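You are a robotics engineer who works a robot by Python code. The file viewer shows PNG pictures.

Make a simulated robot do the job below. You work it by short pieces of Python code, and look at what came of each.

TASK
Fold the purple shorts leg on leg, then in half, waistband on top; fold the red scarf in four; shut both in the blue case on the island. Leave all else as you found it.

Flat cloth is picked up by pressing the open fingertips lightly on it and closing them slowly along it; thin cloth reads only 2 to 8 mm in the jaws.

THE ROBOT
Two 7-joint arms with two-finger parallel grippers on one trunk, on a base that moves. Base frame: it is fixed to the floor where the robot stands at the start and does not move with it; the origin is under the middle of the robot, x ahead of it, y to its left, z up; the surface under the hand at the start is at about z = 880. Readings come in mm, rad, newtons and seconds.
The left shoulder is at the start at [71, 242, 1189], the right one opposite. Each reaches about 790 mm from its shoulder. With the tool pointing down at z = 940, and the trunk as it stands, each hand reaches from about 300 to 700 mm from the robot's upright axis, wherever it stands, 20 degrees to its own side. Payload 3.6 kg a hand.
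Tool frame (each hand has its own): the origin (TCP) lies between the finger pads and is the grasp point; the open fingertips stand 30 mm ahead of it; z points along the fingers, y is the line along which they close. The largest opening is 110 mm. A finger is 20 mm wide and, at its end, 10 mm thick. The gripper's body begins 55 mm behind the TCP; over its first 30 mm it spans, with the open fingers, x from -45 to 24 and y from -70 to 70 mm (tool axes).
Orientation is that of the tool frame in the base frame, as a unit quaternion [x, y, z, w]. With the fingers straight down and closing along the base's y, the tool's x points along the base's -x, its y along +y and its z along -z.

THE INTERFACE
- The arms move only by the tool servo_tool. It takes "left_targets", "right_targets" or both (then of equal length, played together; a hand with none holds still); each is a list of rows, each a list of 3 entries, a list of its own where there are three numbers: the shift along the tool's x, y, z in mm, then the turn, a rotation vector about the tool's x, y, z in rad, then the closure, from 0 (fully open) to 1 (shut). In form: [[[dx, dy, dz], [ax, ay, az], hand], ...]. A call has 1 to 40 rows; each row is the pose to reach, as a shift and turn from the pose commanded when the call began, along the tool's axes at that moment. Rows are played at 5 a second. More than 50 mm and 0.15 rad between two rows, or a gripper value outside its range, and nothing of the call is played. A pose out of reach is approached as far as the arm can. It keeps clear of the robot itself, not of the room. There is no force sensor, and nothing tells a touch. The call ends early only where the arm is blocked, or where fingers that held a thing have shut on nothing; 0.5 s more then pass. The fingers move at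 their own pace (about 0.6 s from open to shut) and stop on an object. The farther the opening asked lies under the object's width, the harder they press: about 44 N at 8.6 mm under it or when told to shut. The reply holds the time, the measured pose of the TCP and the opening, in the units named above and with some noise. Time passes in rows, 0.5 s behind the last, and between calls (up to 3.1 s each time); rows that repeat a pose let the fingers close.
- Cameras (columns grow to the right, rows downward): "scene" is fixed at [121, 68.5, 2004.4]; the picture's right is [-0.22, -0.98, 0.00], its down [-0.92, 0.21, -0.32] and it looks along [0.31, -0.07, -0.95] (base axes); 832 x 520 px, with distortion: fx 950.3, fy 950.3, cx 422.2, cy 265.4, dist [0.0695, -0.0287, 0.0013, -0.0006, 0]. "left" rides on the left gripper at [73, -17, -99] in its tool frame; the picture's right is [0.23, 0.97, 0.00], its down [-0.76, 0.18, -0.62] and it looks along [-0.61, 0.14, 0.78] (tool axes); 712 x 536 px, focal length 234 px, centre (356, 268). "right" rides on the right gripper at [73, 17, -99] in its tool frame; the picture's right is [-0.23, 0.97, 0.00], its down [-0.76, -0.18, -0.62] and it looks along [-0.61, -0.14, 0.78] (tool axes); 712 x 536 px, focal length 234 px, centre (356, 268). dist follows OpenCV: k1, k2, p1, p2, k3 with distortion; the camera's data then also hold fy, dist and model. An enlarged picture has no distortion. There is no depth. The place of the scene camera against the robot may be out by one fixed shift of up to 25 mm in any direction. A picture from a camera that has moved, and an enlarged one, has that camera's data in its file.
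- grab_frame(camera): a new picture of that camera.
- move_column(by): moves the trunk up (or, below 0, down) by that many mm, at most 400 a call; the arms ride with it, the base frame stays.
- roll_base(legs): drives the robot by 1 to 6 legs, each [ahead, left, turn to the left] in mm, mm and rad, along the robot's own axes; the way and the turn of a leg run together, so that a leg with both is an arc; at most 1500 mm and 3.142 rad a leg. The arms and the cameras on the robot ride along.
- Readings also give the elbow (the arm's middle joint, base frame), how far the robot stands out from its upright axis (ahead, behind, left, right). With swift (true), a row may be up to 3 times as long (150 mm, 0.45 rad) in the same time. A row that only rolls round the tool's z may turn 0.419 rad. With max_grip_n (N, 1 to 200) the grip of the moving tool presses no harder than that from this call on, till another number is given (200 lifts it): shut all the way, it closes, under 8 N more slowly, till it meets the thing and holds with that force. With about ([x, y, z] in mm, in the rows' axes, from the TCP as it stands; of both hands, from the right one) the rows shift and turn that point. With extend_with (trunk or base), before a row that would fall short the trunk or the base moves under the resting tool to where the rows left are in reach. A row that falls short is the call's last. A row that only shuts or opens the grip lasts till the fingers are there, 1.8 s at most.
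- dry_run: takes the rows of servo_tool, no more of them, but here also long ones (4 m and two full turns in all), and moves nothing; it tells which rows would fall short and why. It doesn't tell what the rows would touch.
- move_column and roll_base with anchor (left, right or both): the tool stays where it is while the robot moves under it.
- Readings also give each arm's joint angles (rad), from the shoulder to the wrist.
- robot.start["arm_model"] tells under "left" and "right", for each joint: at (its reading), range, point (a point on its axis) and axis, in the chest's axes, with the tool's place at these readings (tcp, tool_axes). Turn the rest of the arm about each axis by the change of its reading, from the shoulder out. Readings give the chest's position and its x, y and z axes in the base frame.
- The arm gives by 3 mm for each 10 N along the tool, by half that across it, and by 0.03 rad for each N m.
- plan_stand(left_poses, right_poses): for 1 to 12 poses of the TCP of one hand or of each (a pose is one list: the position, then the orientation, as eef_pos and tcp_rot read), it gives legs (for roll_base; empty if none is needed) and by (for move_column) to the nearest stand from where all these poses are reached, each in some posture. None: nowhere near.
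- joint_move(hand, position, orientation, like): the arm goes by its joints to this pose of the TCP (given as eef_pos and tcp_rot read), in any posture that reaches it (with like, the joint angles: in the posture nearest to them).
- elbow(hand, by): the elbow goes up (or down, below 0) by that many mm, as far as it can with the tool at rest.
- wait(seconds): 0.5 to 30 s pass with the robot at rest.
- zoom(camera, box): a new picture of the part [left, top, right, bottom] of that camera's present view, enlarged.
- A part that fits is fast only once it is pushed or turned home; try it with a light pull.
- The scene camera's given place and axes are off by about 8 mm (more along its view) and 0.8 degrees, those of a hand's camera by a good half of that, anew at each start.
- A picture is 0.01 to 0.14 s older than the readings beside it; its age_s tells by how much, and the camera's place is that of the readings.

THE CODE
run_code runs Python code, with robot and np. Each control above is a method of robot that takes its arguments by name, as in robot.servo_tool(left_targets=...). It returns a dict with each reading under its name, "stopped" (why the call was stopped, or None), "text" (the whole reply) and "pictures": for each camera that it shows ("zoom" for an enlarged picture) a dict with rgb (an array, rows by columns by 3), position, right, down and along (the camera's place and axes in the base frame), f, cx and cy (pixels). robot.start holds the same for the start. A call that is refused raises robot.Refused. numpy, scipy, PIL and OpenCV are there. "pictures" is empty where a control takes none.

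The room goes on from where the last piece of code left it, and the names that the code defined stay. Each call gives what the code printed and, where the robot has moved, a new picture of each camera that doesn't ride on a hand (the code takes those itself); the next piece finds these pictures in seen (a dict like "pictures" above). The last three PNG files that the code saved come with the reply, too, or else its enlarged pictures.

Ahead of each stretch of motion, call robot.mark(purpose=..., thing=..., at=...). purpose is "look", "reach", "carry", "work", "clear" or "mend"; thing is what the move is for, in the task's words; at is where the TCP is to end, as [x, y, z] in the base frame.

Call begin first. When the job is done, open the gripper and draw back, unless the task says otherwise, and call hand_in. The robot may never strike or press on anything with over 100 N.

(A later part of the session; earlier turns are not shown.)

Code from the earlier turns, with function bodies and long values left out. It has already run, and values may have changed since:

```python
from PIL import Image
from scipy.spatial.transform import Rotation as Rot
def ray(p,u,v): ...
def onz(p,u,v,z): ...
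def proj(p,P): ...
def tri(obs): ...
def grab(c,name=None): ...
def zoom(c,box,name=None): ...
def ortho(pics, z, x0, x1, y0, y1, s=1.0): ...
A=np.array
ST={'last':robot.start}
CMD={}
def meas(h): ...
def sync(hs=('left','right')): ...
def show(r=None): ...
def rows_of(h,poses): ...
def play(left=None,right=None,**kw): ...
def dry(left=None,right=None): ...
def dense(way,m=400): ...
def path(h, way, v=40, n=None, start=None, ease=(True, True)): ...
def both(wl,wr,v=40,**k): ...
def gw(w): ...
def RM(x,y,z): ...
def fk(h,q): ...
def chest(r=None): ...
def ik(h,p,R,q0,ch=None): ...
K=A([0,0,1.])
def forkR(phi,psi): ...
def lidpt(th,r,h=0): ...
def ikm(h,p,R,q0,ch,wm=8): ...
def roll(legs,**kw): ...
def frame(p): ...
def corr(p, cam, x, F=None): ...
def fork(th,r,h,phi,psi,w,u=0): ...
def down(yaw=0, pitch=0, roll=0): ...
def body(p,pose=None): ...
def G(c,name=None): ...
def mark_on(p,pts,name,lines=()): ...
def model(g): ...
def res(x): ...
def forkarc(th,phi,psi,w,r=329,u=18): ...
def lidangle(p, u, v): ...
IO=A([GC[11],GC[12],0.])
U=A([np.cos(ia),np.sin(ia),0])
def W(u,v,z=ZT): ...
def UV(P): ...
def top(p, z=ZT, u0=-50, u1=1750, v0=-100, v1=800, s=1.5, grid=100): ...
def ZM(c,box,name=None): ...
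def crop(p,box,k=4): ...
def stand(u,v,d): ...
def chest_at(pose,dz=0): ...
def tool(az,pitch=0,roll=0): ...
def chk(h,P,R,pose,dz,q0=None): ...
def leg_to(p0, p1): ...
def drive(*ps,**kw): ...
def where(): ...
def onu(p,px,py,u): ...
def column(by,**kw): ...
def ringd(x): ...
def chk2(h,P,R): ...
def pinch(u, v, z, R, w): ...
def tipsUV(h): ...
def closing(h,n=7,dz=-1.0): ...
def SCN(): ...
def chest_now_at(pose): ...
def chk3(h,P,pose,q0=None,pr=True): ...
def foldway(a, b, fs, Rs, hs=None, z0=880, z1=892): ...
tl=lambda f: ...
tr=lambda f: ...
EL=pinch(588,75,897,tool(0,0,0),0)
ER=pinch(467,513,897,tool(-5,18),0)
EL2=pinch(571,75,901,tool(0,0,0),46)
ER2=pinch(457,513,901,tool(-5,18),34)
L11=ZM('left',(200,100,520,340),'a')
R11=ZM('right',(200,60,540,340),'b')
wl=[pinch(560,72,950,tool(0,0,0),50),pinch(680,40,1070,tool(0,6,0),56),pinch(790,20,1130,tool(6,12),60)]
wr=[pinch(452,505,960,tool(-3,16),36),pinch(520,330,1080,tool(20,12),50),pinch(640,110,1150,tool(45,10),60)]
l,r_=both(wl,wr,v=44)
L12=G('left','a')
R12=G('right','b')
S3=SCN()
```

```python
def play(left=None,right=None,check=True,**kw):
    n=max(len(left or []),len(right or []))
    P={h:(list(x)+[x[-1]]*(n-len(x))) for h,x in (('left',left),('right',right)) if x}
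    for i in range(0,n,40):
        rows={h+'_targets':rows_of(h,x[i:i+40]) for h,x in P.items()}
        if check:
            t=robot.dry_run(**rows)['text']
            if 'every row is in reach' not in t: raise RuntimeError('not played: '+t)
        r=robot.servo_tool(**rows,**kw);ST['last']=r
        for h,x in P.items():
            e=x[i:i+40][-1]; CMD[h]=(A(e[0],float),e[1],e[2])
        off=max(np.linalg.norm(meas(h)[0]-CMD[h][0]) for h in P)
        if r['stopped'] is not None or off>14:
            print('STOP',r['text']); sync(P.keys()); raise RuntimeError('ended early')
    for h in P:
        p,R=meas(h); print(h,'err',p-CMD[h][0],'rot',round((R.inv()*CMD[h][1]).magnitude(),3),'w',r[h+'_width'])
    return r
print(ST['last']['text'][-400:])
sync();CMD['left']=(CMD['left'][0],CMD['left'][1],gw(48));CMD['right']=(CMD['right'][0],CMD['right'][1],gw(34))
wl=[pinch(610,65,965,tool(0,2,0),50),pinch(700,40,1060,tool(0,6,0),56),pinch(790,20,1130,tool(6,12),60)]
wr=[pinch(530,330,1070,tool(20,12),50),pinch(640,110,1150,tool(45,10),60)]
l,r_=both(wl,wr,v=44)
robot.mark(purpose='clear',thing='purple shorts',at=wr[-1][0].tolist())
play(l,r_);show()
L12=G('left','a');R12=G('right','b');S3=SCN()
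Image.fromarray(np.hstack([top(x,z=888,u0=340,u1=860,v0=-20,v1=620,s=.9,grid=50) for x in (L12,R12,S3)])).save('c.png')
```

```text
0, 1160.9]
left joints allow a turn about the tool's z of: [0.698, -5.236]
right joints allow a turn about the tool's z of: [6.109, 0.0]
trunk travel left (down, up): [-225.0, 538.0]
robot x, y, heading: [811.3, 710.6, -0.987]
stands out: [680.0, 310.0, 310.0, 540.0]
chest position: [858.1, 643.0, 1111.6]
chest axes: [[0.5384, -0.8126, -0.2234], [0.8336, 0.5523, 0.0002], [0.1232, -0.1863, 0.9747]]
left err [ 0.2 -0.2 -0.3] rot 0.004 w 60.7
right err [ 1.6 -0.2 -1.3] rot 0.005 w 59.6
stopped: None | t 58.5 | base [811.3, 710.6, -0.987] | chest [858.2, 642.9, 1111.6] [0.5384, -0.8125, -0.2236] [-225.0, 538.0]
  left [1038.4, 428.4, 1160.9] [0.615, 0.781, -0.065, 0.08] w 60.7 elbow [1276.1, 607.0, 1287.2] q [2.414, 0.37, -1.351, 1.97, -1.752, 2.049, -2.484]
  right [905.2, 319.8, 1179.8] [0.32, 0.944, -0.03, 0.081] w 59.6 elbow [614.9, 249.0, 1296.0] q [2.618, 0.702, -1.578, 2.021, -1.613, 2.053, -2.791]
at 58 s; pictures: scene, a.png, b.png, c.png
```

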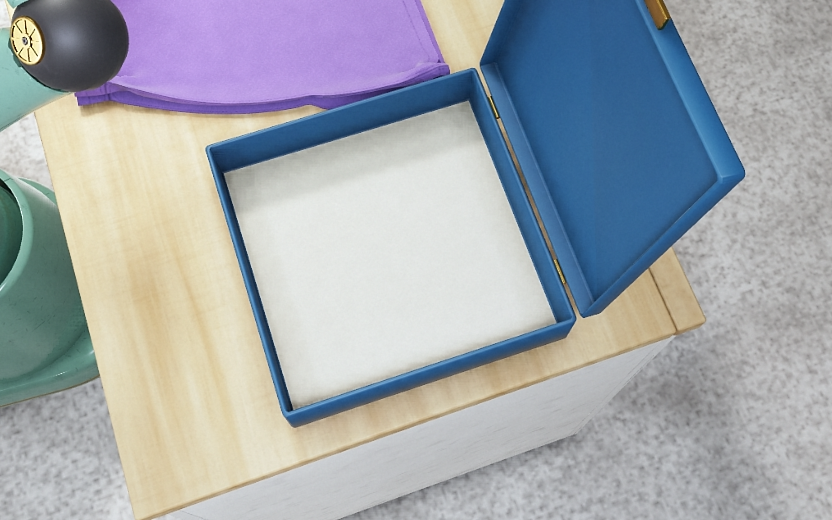

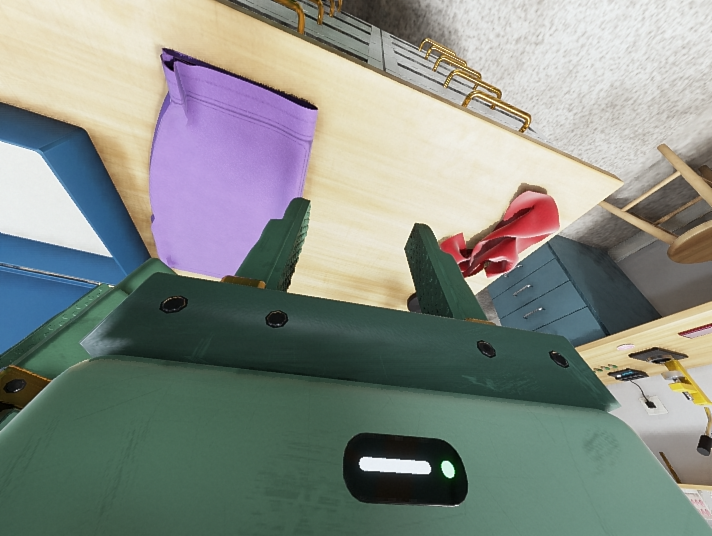

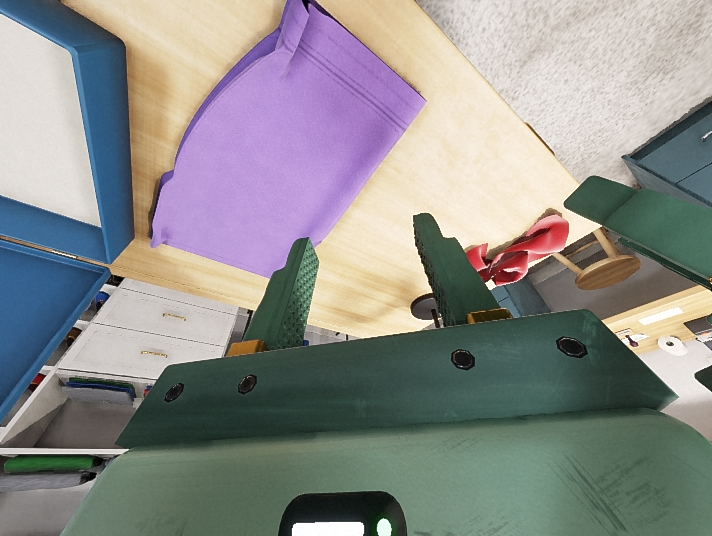

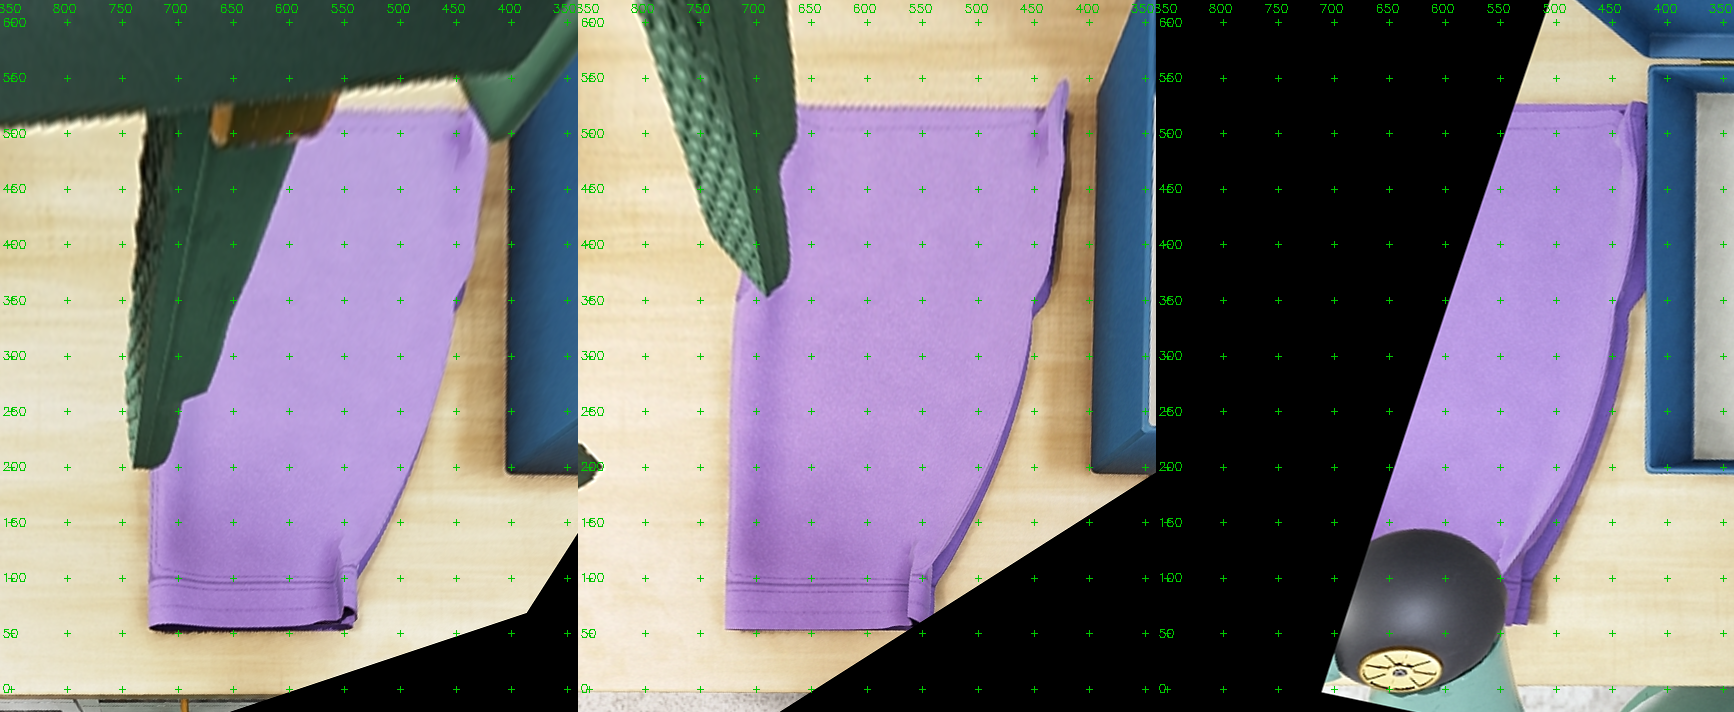

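```python
robot.mark(purpose='reach',thing='purple shorts',at=W(570,73,965).tolist())
drive(stand(640,-255,0))
def xtool(h,splay=8,fwd=0,az=0):
    # jaws across the long edge of the island, camera outward; fwd>0 leans the fingers into the island
    s=1 if h=='right' else -1
    return Rot.from_rotvec(K*np.radians(az))*Rot.from_rotvec(U*np.radians(-fwd))*tool(90*s,splay)
print(UV(IO+xtool('left',8,20).apply([0,0,100])),UV(IO+xtool('right',8,20).apply([0,0,100])))
pl=pinch(707,72,935,xtool('left',8,6),52);pr=pinch(570,72,935,xtool('right',8,6),52)
l,r_=both([pinch(725,80,1030,tool(-65,10,3),55),pl],[pinch(535,95,1040,tool(70,10,-3),55),pr],v=42);print(len(l))
play(l,r_);show()
L13=G('left','a');R13=G('right','b')
Image.fromarray(np.hstack([top(x,z=888,u0=480,u1=800,v0=-20,v1=250,s=.45,grid=20) for x in (L13,R13)])).save('c.png')
```

```text
stopped: stopped in leg 1: the robot was blocked; the commanded pose is now the measured one | t 65.8 | base [840.7, 696.8, -1.266] | chest [865.1, 618.8, 1111.7] [0.2878, -0.9312, -0.2236] [-225.0, 538.0]
  left [977.2, 362.2, 1160.6] [0.72, 0.686, -0.076, 0.07] w 60.7 elbow [1256.0, 467.1, 1286.9] q [2.414, 0.37, -1.351, 1.969, -1.752, 2.049, -2.484]
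  right [819.0, 295.3, 1179.7] [0.451, 0.888, -0.041, 0.076] w 59.6 elbow [520.0, 309.0, 1296.2] q [2.618, 0.702, -1.578, 2.021, -1.613, 2.051, -2.793]
stand u,v,d [ 629.7 -269.3] 9.9
[-13.9  33.9 -93.1] [ 13.9  33.9 -93.1]
14
Traceback (most recent call last):
  File "code37", line 11, in <module>
    play(l,r_);show()
    ~~~~^^^^^^
  File "code36", line 9, in play
    if 'every row is in reach' not in t: raise RuntimeError('not played: '+t)
                                         ^^^^^^^^^^^^^^^^^^^^^^^^^^^^^^^^^^^^
RuntimeError: not played: left hand would fall short: row 8, 9, 10, 11, 12, 13, 14 (row 8: joint 7 at its end (1 is at the shoulder); short by 15.0 mm and 0.105 rad; another posture of the arm reaches the last pose; with extend_with the robot looks for a place from which the rows are in reach)
right hand would fall short: row 6, 7, 8, 9, 10, 11, 12, 13, 14 (row 6: joint 7 at its end (1 is at the shoulder); short by 15.0 mm and 0.105 rad; the last pose is in reach with the trunk moved by 50.0 mm; with extend_with the robot looks for a place from which the rows are in reach)
at 66 s; pictures: scene
```

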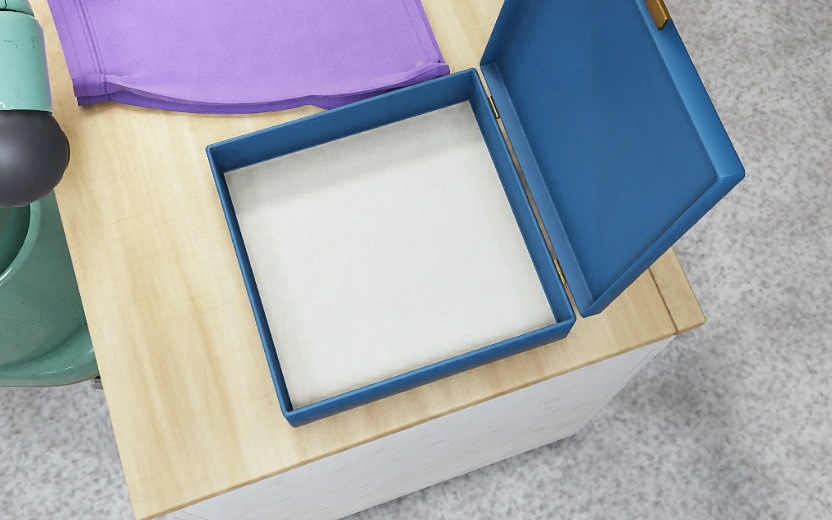

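```python
print(ST['last']['text'])
L13=G('left','a');R13=G('right','b');zoom('scene',(0,100,260,460),'c')
print(UV(L13['position']),UV(R13['position']))
```

```text
clock: 65.8
left_eef_pos: [977.2, 362.2, 1160.6]
left_tcp_rot: [0.72, 0.686, -0.076, 0.07]
left_width: 60.7
left_joint angles: [2.414, 0.37, -1.351, 1.969, -1.752, 2.049, -2.484]
left_elbow: [1256.0, 467.1, 1286.9]
right_eef_pos: [819.0, 295.3, 1179.7]
right_tcp_rot: [0.451, 0.888, -0.041, 0.076]
right_width: 59.6
right_joint angles: [2.618, 0.702, -1.578, 2.021, -1.613, 2.051, -2.793]
right_elbow: [520.0, 309.0, 1296.2]
trunk travel left (down, up): [-225.0, 538.0]
robot x, y, heading: [840.7, 696.8, -1.266]
stands out: [410.0, 320.0, 390.0, 480.0]
chest position: [865.1, 618.8, 1111.7]
chest axes: [[0.2878, -0.9312, -0.2236], [0.9554, 0.2953, 0.0001], [0.066, -0.2137, 0.9747]]
stopped in leg 1: the robot was blocked; the commanded pose is now the measured one
[ 717.   -11.7 1243.5] [ 528.2   39.8 1259.4]
at 66 s; pictures: a.png, b.png, c.png
```

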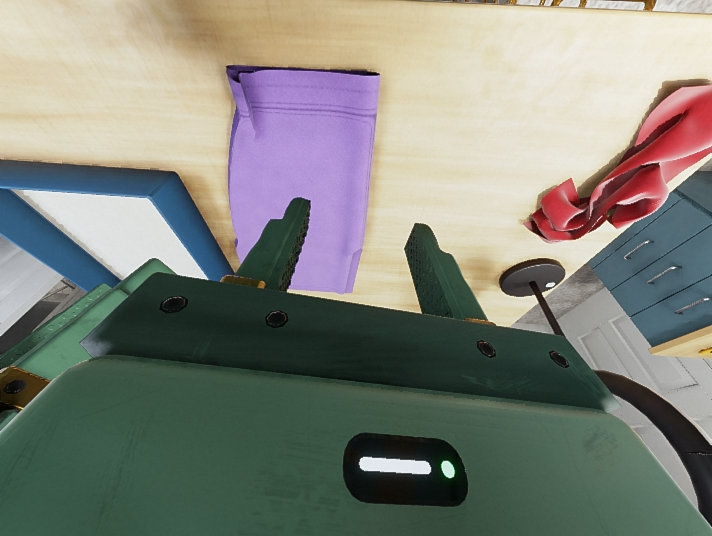

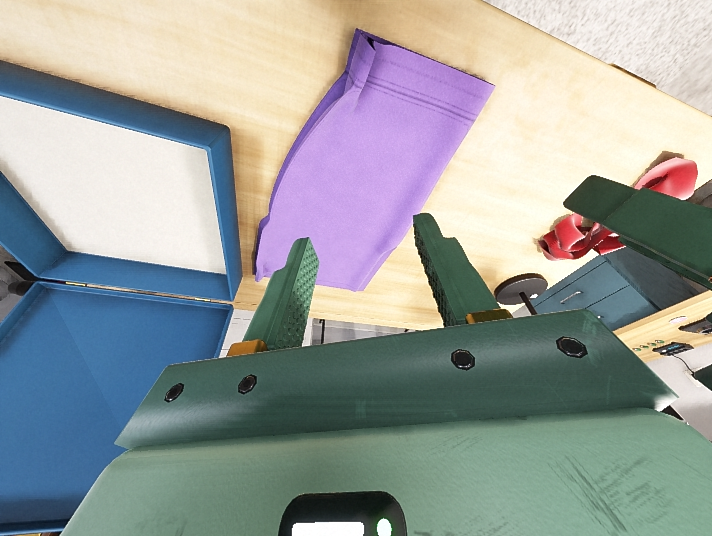

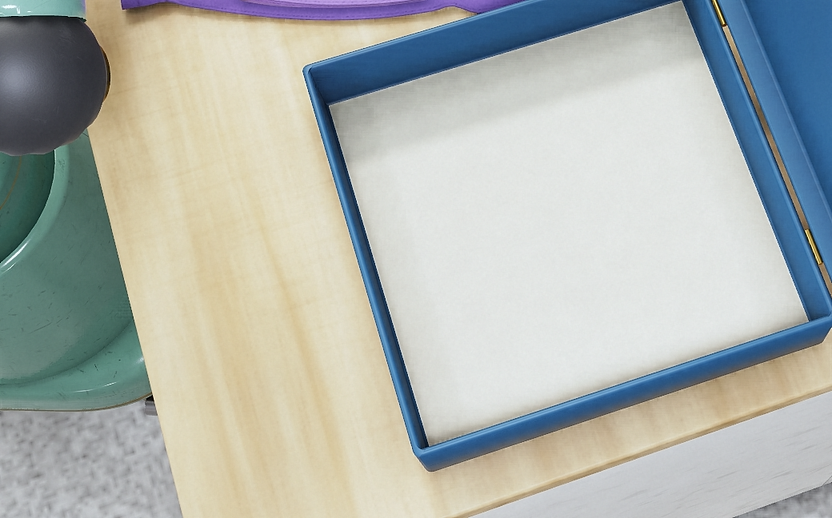

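```python
for h in ('left','right'): CMD[h]=(CMD[h][0],CMD[h][1],gw(60))
def xtool(h,splay=20,fwd=0,az=0):
    # jaws across the long edge of the island, camera inward, hand leaning outward; fwd>0 leans the fingers into the island
    s=1 if h=='left' else -1
    return Rot.from_rotvec(K*np.radians(az))*Rot.from_rotvec(U*np.radians(-fwd))*tool(90*s,-splay)
cur=ST['last']['robot x, y, heading']
SL=[pinch(712,72,935,xtool('left',20,6),52),pinch(712,72,880,xtool('left',20,6),52),pinch(712,150,1040,xtool('left',20,10),0),pinch(712,250,1060,xtool('left',20,12),0),pinch(712,420,905,xtool('left',20,16),0),pinch(712,470,915,xtool('left',20,24),0)]
SR=[pinch(565,72,935,xtool('right',20,6),52),pinch(565,72,880,xtool('right',20,6),52),pinch(565,150,1040,xtool('right',20,10),0),pinch(565,250,1060,xtool('right',20,12),0),pinch(565,420,905,xtool('right',20,10),0),pinch(565,470,915,xtool('right',20,14),0)]
print(dry(left=SL,right=SR)['text'])
for h,S_ in (('left',SL),('right',SR)):
    q=None
    for P in S_: q=chk3(h,P,cur,q)[0]
```

```text
right hand would fall short: row 1, 2, 3 (row 1: joint 4 at its end (1 is at the shoulder); short by 52.0 mm and 0.489 rad; another posture of the arm reaches the last pose; with extend_with the robot looks for a place from which the rows are in reach)
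   left [713.8  68.7 966.1] err 0 [1.47, 0.45, -1.12, 2.36, -2.37, 2.02, -0.62] m 0.16 j4 elb [1043.8   47.5 1027.4] wr [ 778.7   50.2 1143.7]
   left [713.8  68.7 911.1] err 0 [1.39, 0.5, -1.26, 2.36, -2.46, 1.88, -0.6] m 0.15 j4 elb [1054.1   31.1 1001.6] wr [ 778.7   50.2 1088.7]
   left [ 713.8  144.6 1070.8] err 0 [1.76, 0.4, -1.05, 2.02, -2.2, 2.06, -0.84] m 0.49 j4 elb [1030.6   67.  1111.8] wr [ 778.7  113.6 1246.7]
   left [ 713.8  243.5 1090.6] err 0 [1.85, 0.3, -1.12, 1.61, -2.2, 1.99, -1.11] m 0.66 j5 elb [1003.5   78.3 1135.3] wr [ 778.8  206.4 1265.3]
   left [713.8 411.4 935.1] err 0 [1.68, -0.03, -1.25, 0.72, -2.17, 1.53, -1.55] m 0.37 j2 elb [ 901.5  101.3 1080.7] wr [ 778.8  362.1 1106.7]
   left [713.8 457.3 943.6] err 2 [1.76, -0.22, -1.34, 0.27, -1.94, 1.31, -1.75] m 0.18 j2 elb [ 840.5   99.6 1104.4] wr [ 779.1  382.5 1106.5]
   right [563.2  68.7 966.1] err 37 [2.09, 0.86, -1.69, 2.49, -1.88, 1.4, -0.19] m 0.02 j4 elb [ 229.8  120.1 1170.3] wr [ 517.    88.3 1151.8]
   right [563.2  68.7 911.1] err 39 [2.14, 0.8, -2.02, 2.49, -2.02, 1.13, -0.04] m 0.02 j4 elb [ 243.7  128.2 1175.2] wr [ 517.4   91.7 1088.6]
   right [ 563.2  144.6 1070.8] err 0 [2.45, 0.91, -1.75, 2.32, -1.62, 1.43, -0.45] m 0.19 j4 elb [ 211.1   78.3 1234. ] wr [ 498.1  113.6 1246.6]
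   right [ 563.2  243.5 1090.6] err 0 [2.41, 0.83, -1.81, 1.97, -1.62, 1.46, -0.75] m 0.55 j4 elb [ 232.2   95.7 1235.5] wr [ 498.1  206.3 1265.2]
   right [563.2 414.6 935.8] err 0 [1.96, 0.57, -1.86, 1.25, -1.59, 1.25, -1.18] m 0.71 j3 elb [ 310.6  165.6 1145.9] wr [ 498.1  383.5 1111.6]
   right [563.2 462.4 945.3] err 0 [1.94, 0.47, -1.84, 0.99, -1.56, 1.26, -1.35] m 0.73 j3 elb [ 343.8  175.3 1140.5] wr [ 498.1  419.2 1118.6]
at 66 s; pictures: scene
```

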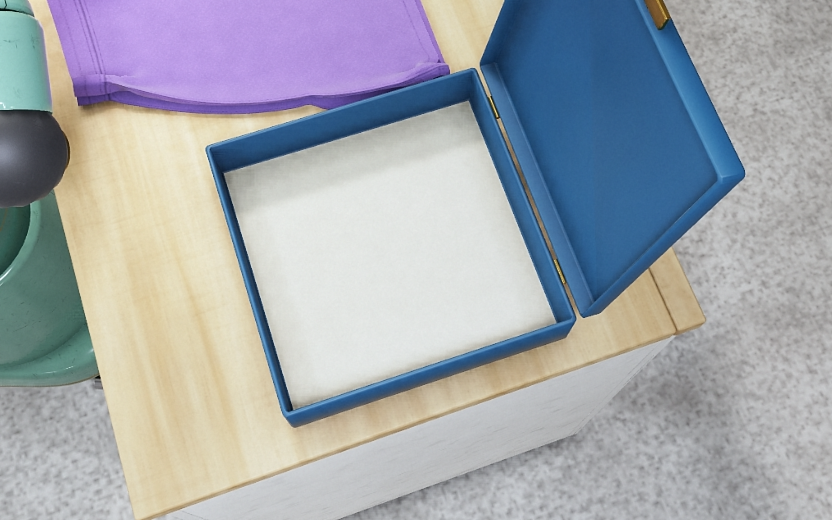

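```python
ps=stand(640,-297,0)
for h,S_ in (('left',SL),('right',SR)):
    q=None
    for P in (S_[1],S_[4]): q=chk3(h,P,ps,q)[0]
robot.mark(purpose='reach',thing='purple shorts',at=W(565,72,965).tolist())
drive(ps)
for h in ('left','right'): CMD[h]=(CMD[h][0],CMD[h][1],gw(60))
print(UV(CMD['left'][0]),UV(CMD['right'][0]))
pl=pinch(712,72,930,xtool('left',20,6),52);pr=pinch(566,72,930,xtool('right',20,6),52)
l,r_=both([pl],[pr],v=46);print(len(l))
play(l,r_);show()
L13=G('left','a');R13=G('right','b')
Image.fromarray(np.hstack([top(x,z=888,u0=480,u1=800,v0=-20,v1=250,s=.45,grid=20) for x in (L13,R13)])).save('c.png')
```

```text
left [713.8  68.7 911.1] err 0 [1.34, 0.68, -1.19, 2.42, -2.46, 1.87, -0.55] m 0.09 j4 elb [1055.5   44.1 1004.1] wr [ 778.7   50.2 1088.7]
   left [713.8 411.4 935.1] err 0 [1.62, 0.21, -1.14, 0.89, -2.3, 1.59, -1.49] m 0.57 j5 elb [ 919.7  112.9 1064.4] wr [ 778.8  362.1 1106.7]
   right [563.2  68.7 911.1] err 0 [1.46, 0.71, -1.3, 2.42, -2.37, 1.74, -0.48] m 0.10 j4 elb [ 214.5   44.6 1030.8] wr [ 498.1   50.1 1088.6]
   right [563.2 414.6 935.8] err 0 [1.71, 0.1, -1.23, 0.62, -2.15, 1.64, -1.63] m 0.50 j2 elb [ 391.7  115.2 1088.8] wr [ 498.1  383.4 1111.6]
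stopped: None | t 67.2 | base [851.4, 725.0, -1.447] | chest [857.9, 644.9, 1111.6] [0.1261, -0.9666, -0.2231] [-225.0, 538.0]
  left [924.8, 373.4, 1161.3] [0.776, 0.623, -0.083, 0.064] w 60.7 elbow [1216.9, 429.1, 1287.0] q [2.414, 0.37, -1.351, 1.969, -1.752, 2.049, -2.484]
  right [757.7, 334.1, 1180.0] [0.524, 0.847, -0.048, 0.072] w 59.6 elbow [465.9, 397.9, 1296.2] q [2.618, 0.702, -1.578, 2.021, -1.613, 2.051, -2.793]
stand u,v,d [ 644.  -295.8] -0.4
[ 670.6   62.4 1161.3] [ 499.8   79.4 1180. ]
17
left err [ 1.  -0.4  0.1] rot 0.004 w 51.4
right err [ 0.3 -0.7 -0.5] rot 0.003 w 53.6
stopped: None | t 71.5 | base [851.4, 724.8, -1.445] | chest [858.1, 644.5, 1111.7] [0.1266, -0.9665, -0.2233] [-225.0, 538.0]
  left [969.4, 372.4, 961.2] [-0.055, 0.982, -0.061, -0.17] w 51.4 elbow [1313.9, 429.1, 1080.9] q [1.662, 0.709, -1.302, 2.416, -2.171, 1.719, -0.421]
  right [820.4, 352.4, 960.6] [0.981, 0.075, 0.177, 0.039] w 53.6 elbow [466.1, 323.8, 1145.9] q [1.953, 0.738, -1.604, 2.416, -1.984, 1.414, -0.293]
at 72 s; pictures: scene, a.png, b.png, c.png
```

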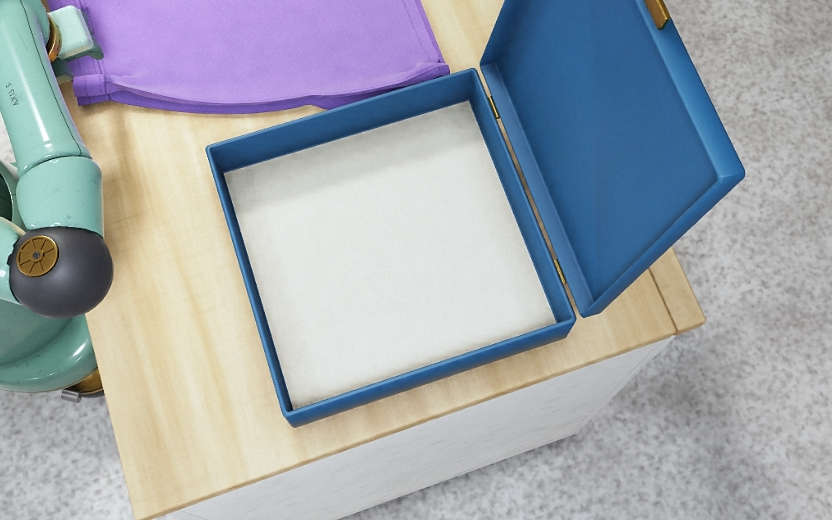

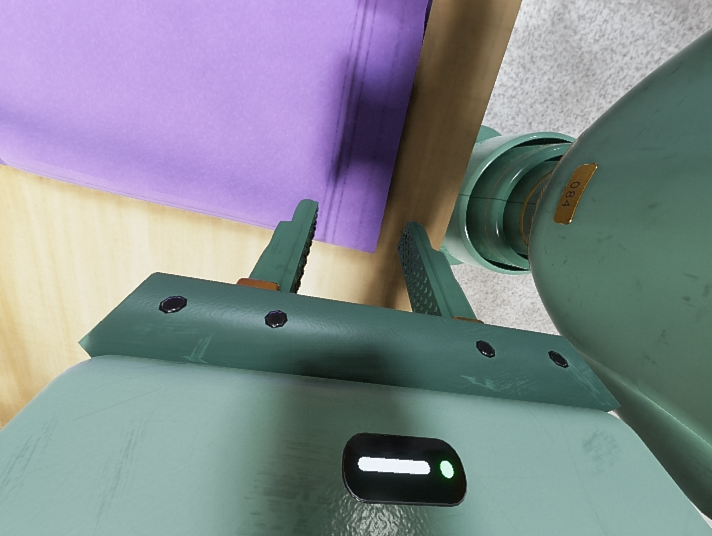

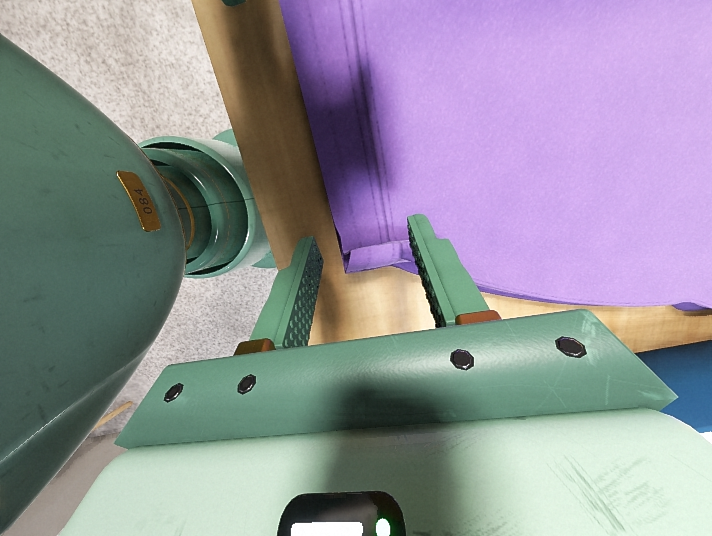

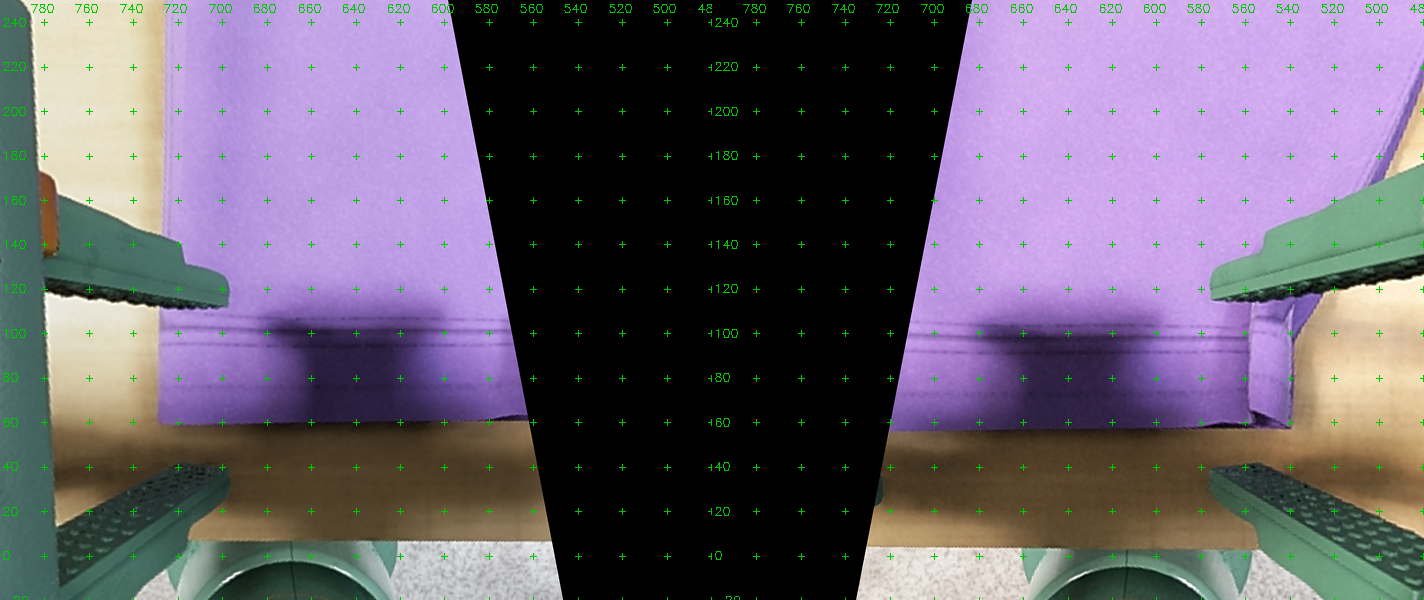

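```python
pl=pinch(715,81,880,xtool('left',20,6),54);pr=pinch(562,79,880,xtool('right',20,6),54)
robot.mark(purpose='reach',thing='purple shorts',at=pr[0].tolist())
l,r_=both([pl],[pr],v=16);play(l,r_);print(tipsUV('left'),tipsUV('right'))
L14=ZM('left',(230,110,500,330));R14=ZM('right',(230,110,500,330))
Image.fromarray(np.hstack([L14['rgb'],R14['rgb']])).save('a.png')
```

```text
left err [1.2 0.2 0.4] rot 0.005 w 51.8
right err [ 0.  -0.1  2.6] rot 0.007 w 53.6
[array([716.1,  55.1, 877.8]), array([716.3, 106.6, 883. ])] [array([562.1, 105.6, 885.2]), array([562.1,  52.2, 879.9])]
at 73 s; pictures: scene, a.png
```

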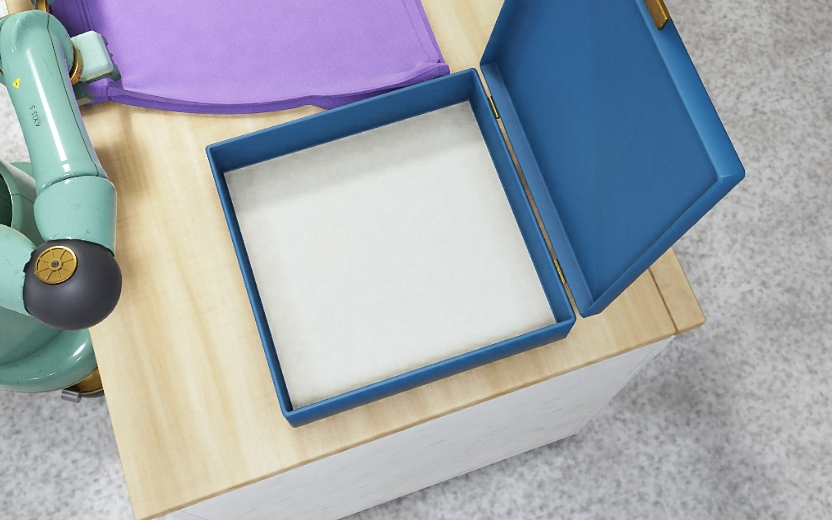

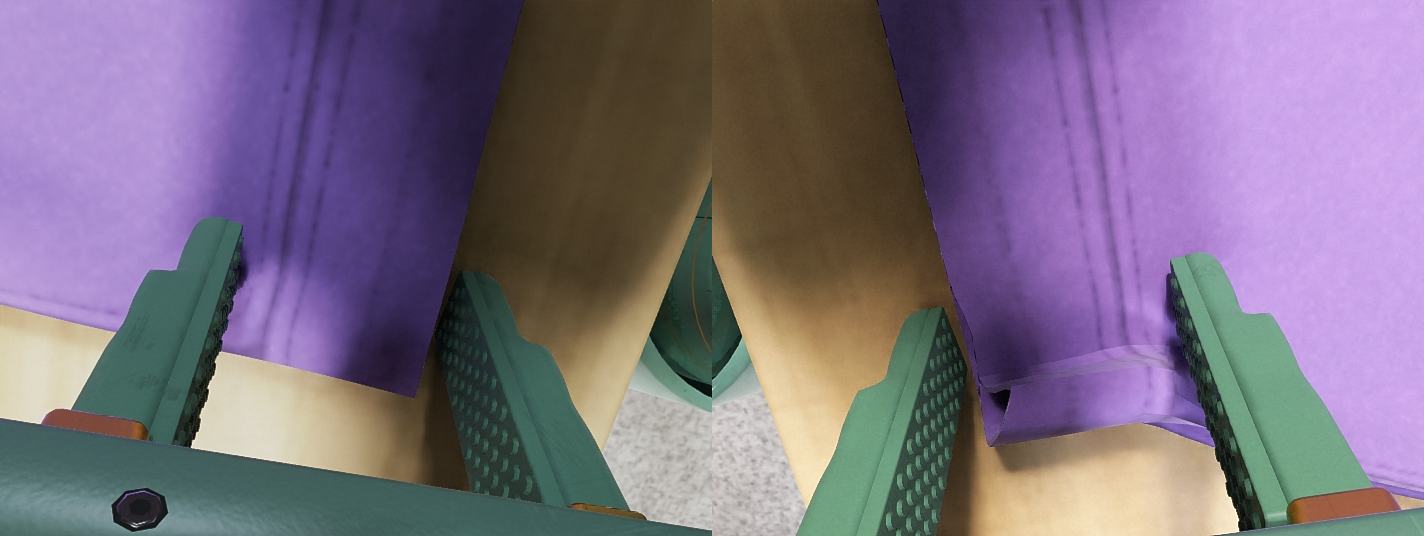

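```python
def scoop(h,u,vin,z,w0,t0,t1,splay=20,n=7,wend=14):
    out=[]
    for i in range(1,n+1):
        w=w0*(1-i/n);we=max(w,wend);t=t0+(t1-t0)*(w0-we)/(w0-wend)
        p,R,_=pinch(u,vin-we/2,z,xtool(h,splay,t),w);out.append((p,R,gw(w)))
    return out+[out[-1]]
robot.mark(purpose='work',thing='purple shorts',at=CMD['right'][0].tolist())
play(scoop('left',715,106,878.5,52,6,12),scoop('right',562,105,880,54,6,12));print(tipsUV('left'),tipsUV('right'))
L14=ZM('left',(230,110,500,330));R14=ZM('right',(230,110,500,330))
Image.fromarray(np.hstack([L14['rgb'],R14['rgb']])).save('a.png')
```

```text
left err [-0.9 -0.1  4. ] rot 0.018 w 6.7
right err [0.4 1.4 3.5] rot 0.007 w 10.7
[array([713.7,  96.1, 881.9]), array([713.7, 102.6, 883.4])] [array([562.7, 102.1, 884.7]), array([562.7,  91.7, 882.4])]
at 75 s; pictures: scene, a.png
```

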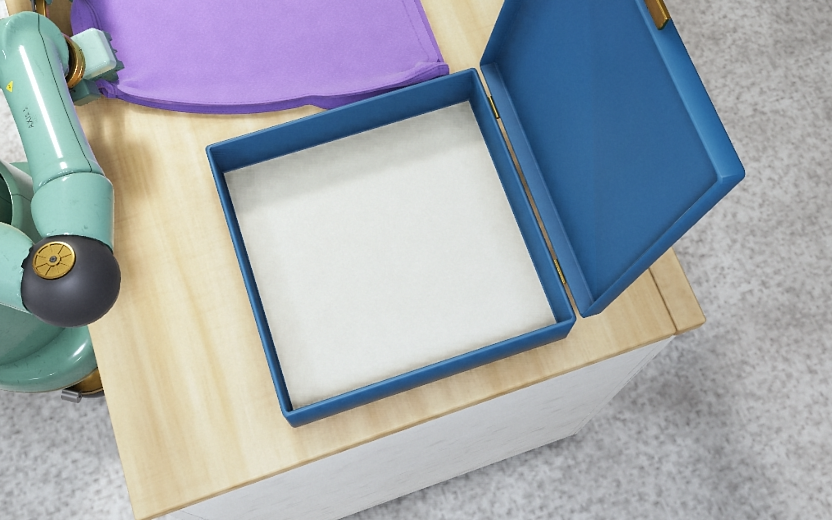

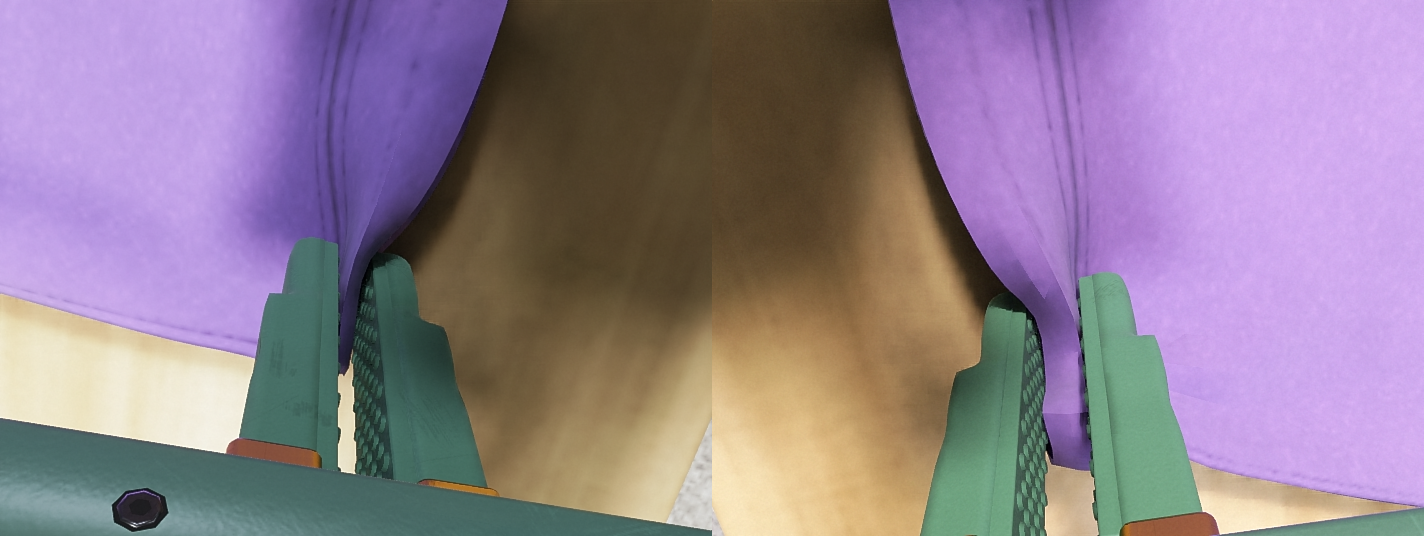

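```python
def wb(v,z,fl,fr=None,ul=714,ur=563,sp=20):
    return pinch(ul,v,z,xtool('left',sp,fl),0),pinch(ur,v,z,xtool('right',sp,fl if fr is None else fr),0)
ways=[wb(97,930,8),wb(104,1005,4)]
l,r_=both([w[0] for w in ways],[w[1] for w in ways],v=26)
robot.mark(purpose='work',thing='purple shorts',at=ways[-1][1][0].tolist())
play(l,r_);show()
L14=G('left');R14=G('right');S4=SCN()
Image.fromarray(np.hstack([L14['rgb'],R14['rgb']])).save('a.png')
Image.fromarray(np.hstack([top(x,z=886,u0=340,u1=860,v0=-20,v1=620,s=.9,grid=50) for x in (L14,R14,S4)])).save('c.png')
```

```text
left err [-0.4 -0.1 -0.7] rot 0.002 w 5.9
right err [ 0.3 -0.  -0.7] rot 0.002 w 10.0
stopped: None | t 77.8 | base [851.4, 724.8, -1.445] | chest [858.2, 644.2, 1111.2] [0.1265, -0.9663, -0.224] [-225.0, 538.0]
  left [974.4, 340.1, 1035.5] [-0.058, 0.983, -0.046, -0.17] w 5.9 elbow [1305.8, 421.3, 1124.9] q [1.826, 0.674, -1.206, 2.218, -1.963, 1.829, -0.581]
  right [821.8, 319.9, 1035.5] [0.982, 0.07, 0.175, 0.023] w 10.0 elbow [467.9, 331.0, 1182.0] q [2.089, 0.728, -1.497, 2.218, -1.735, 1.545, -0.518]
at 78 s; pictures: scene, a.png, c.png
```

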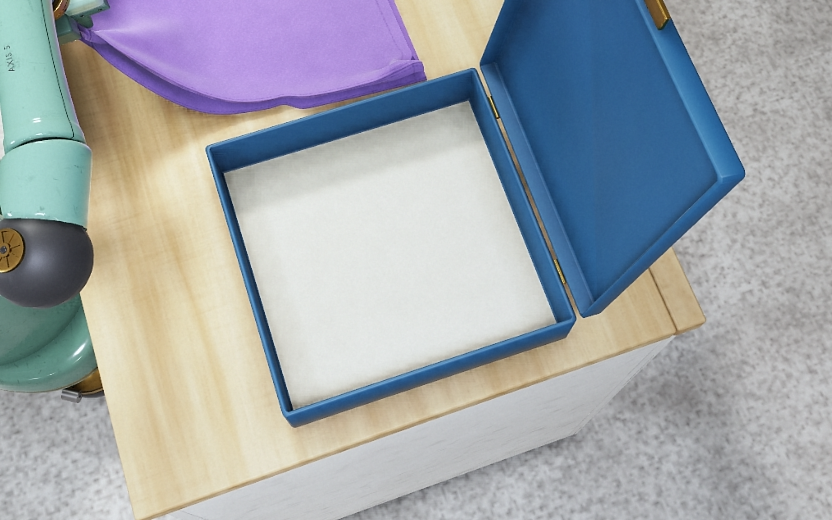

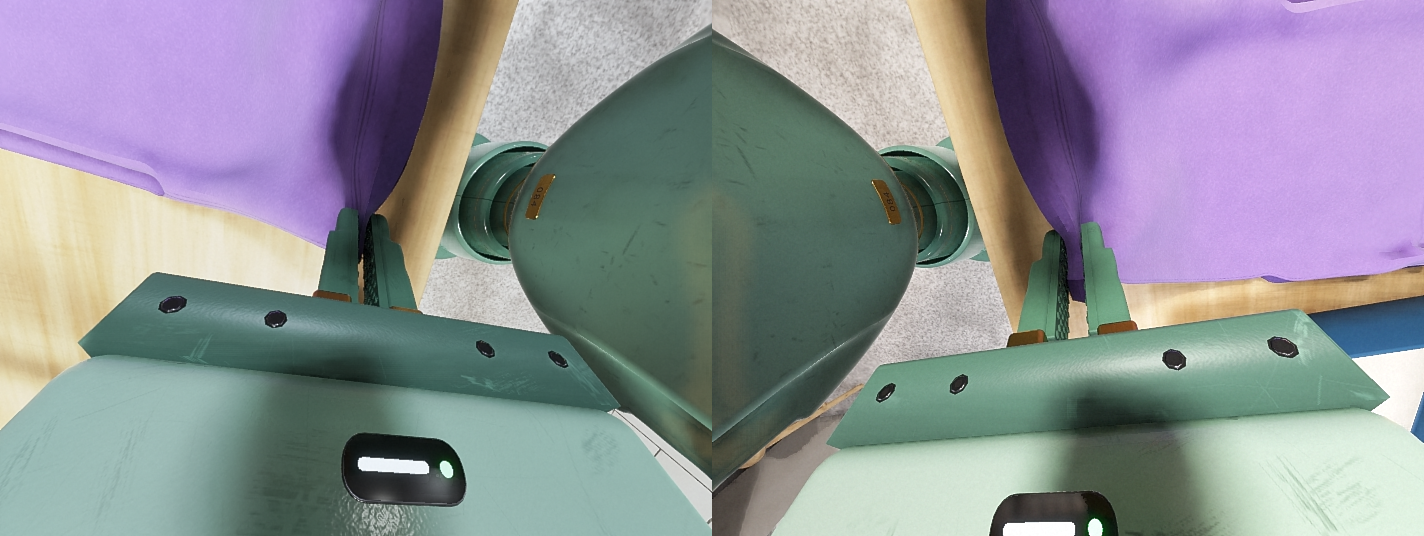

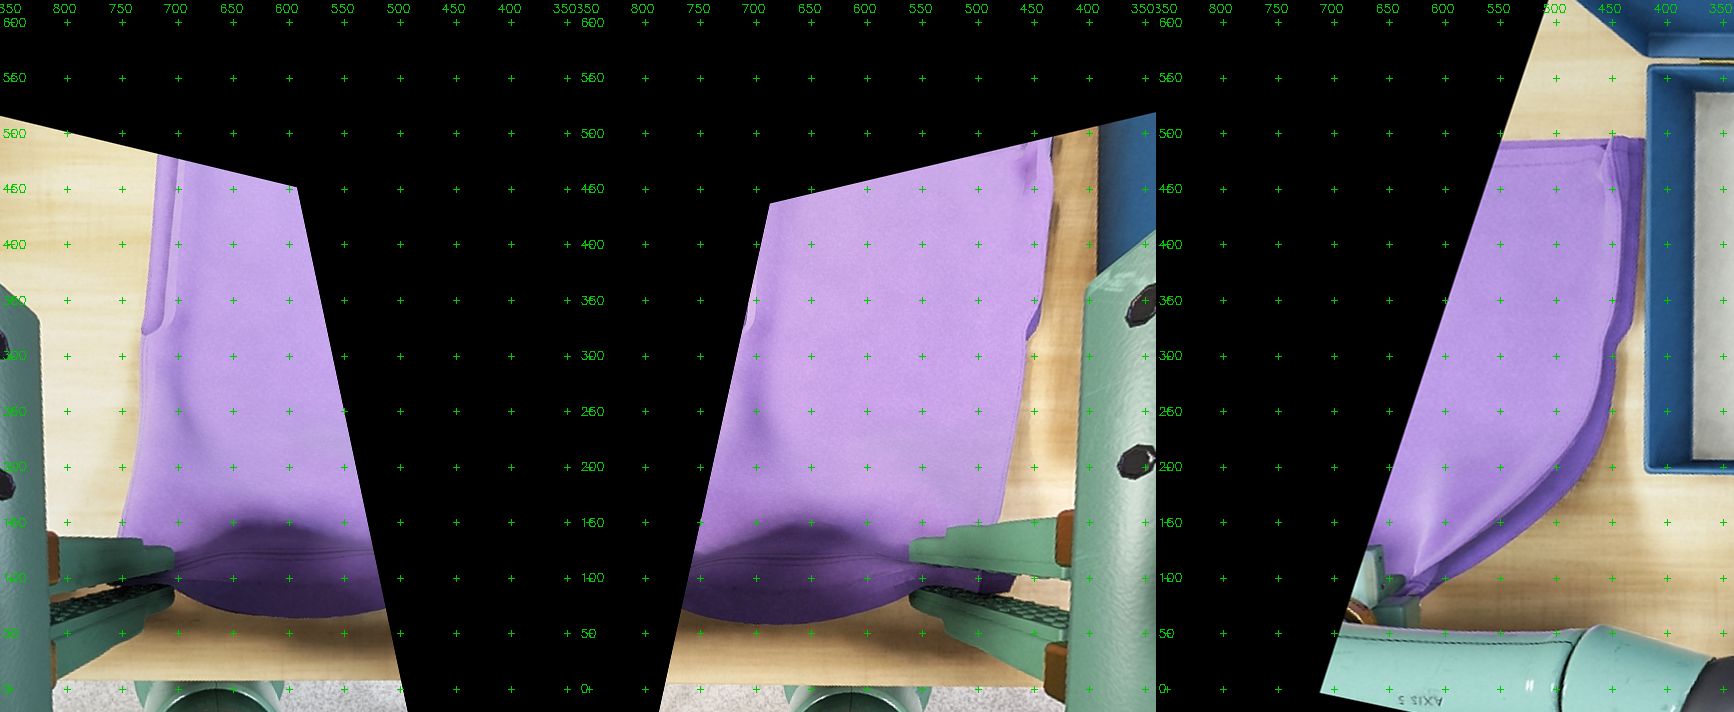

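```python
ways=[wb(88,1062,3),wb(140,1066,3),wb(215,1046,3,ul=717,ur=566),wb(290,1008,4,ul=719,ur=568),wb(350,955,5,ul=721,ur=570)]
l,r_=both([w[0] for w in ways],[w[1] for w in ways],v=32)
robot.mark(purpose='work',thing='purple shorts',at=ways[-1][1][0].tolist())
play(l,r_);show()
L14=G('left');R14=G('right');S4=SCN()
Image.fromarray(np.hstack([L14['rgb'],R14['rgb']])).save('a.png')
Image.fromarray(np.hstack([top(x,z=886,u0=340,u1=860,v0=-20,v1=620,s=.9,grid=50) for x in (L14,R14,S4)])).save('c.png')
```

```text
left err [ 0.3 -0.  -1.3] rot 0.008 w 5.9
right err [-0.  -0.1 -0.9] rot 0.003 w 10.0
stopped: None | t 81.1 | base [851.4, 724.8, -1.445] | chest [858.4, 643.9, 1110.7] [0.1265, -0.9662, -0.2246] [-225.0, 538.0]
  left [1014.2, 97.8, 984.8] [-0.06, 0.982, -0.052, -0.169] w 5.9 elbow [1221.9, 368.0, 1120.1] q [1.826, 0.36, -1.421, 1.127, -1.946, 1.714, -1.337]
  right [860.6, 77.4, 985.2] [0.981, 0.071, 0.176, 0.031] w 10.0 elbow [586.2, 285.1, 1148.9] q [1.944, 0.333, -1.649, 1.108, -1.693, 1.555, -1.292]
at 81 s; pictures: scene, a.png, c.png
```

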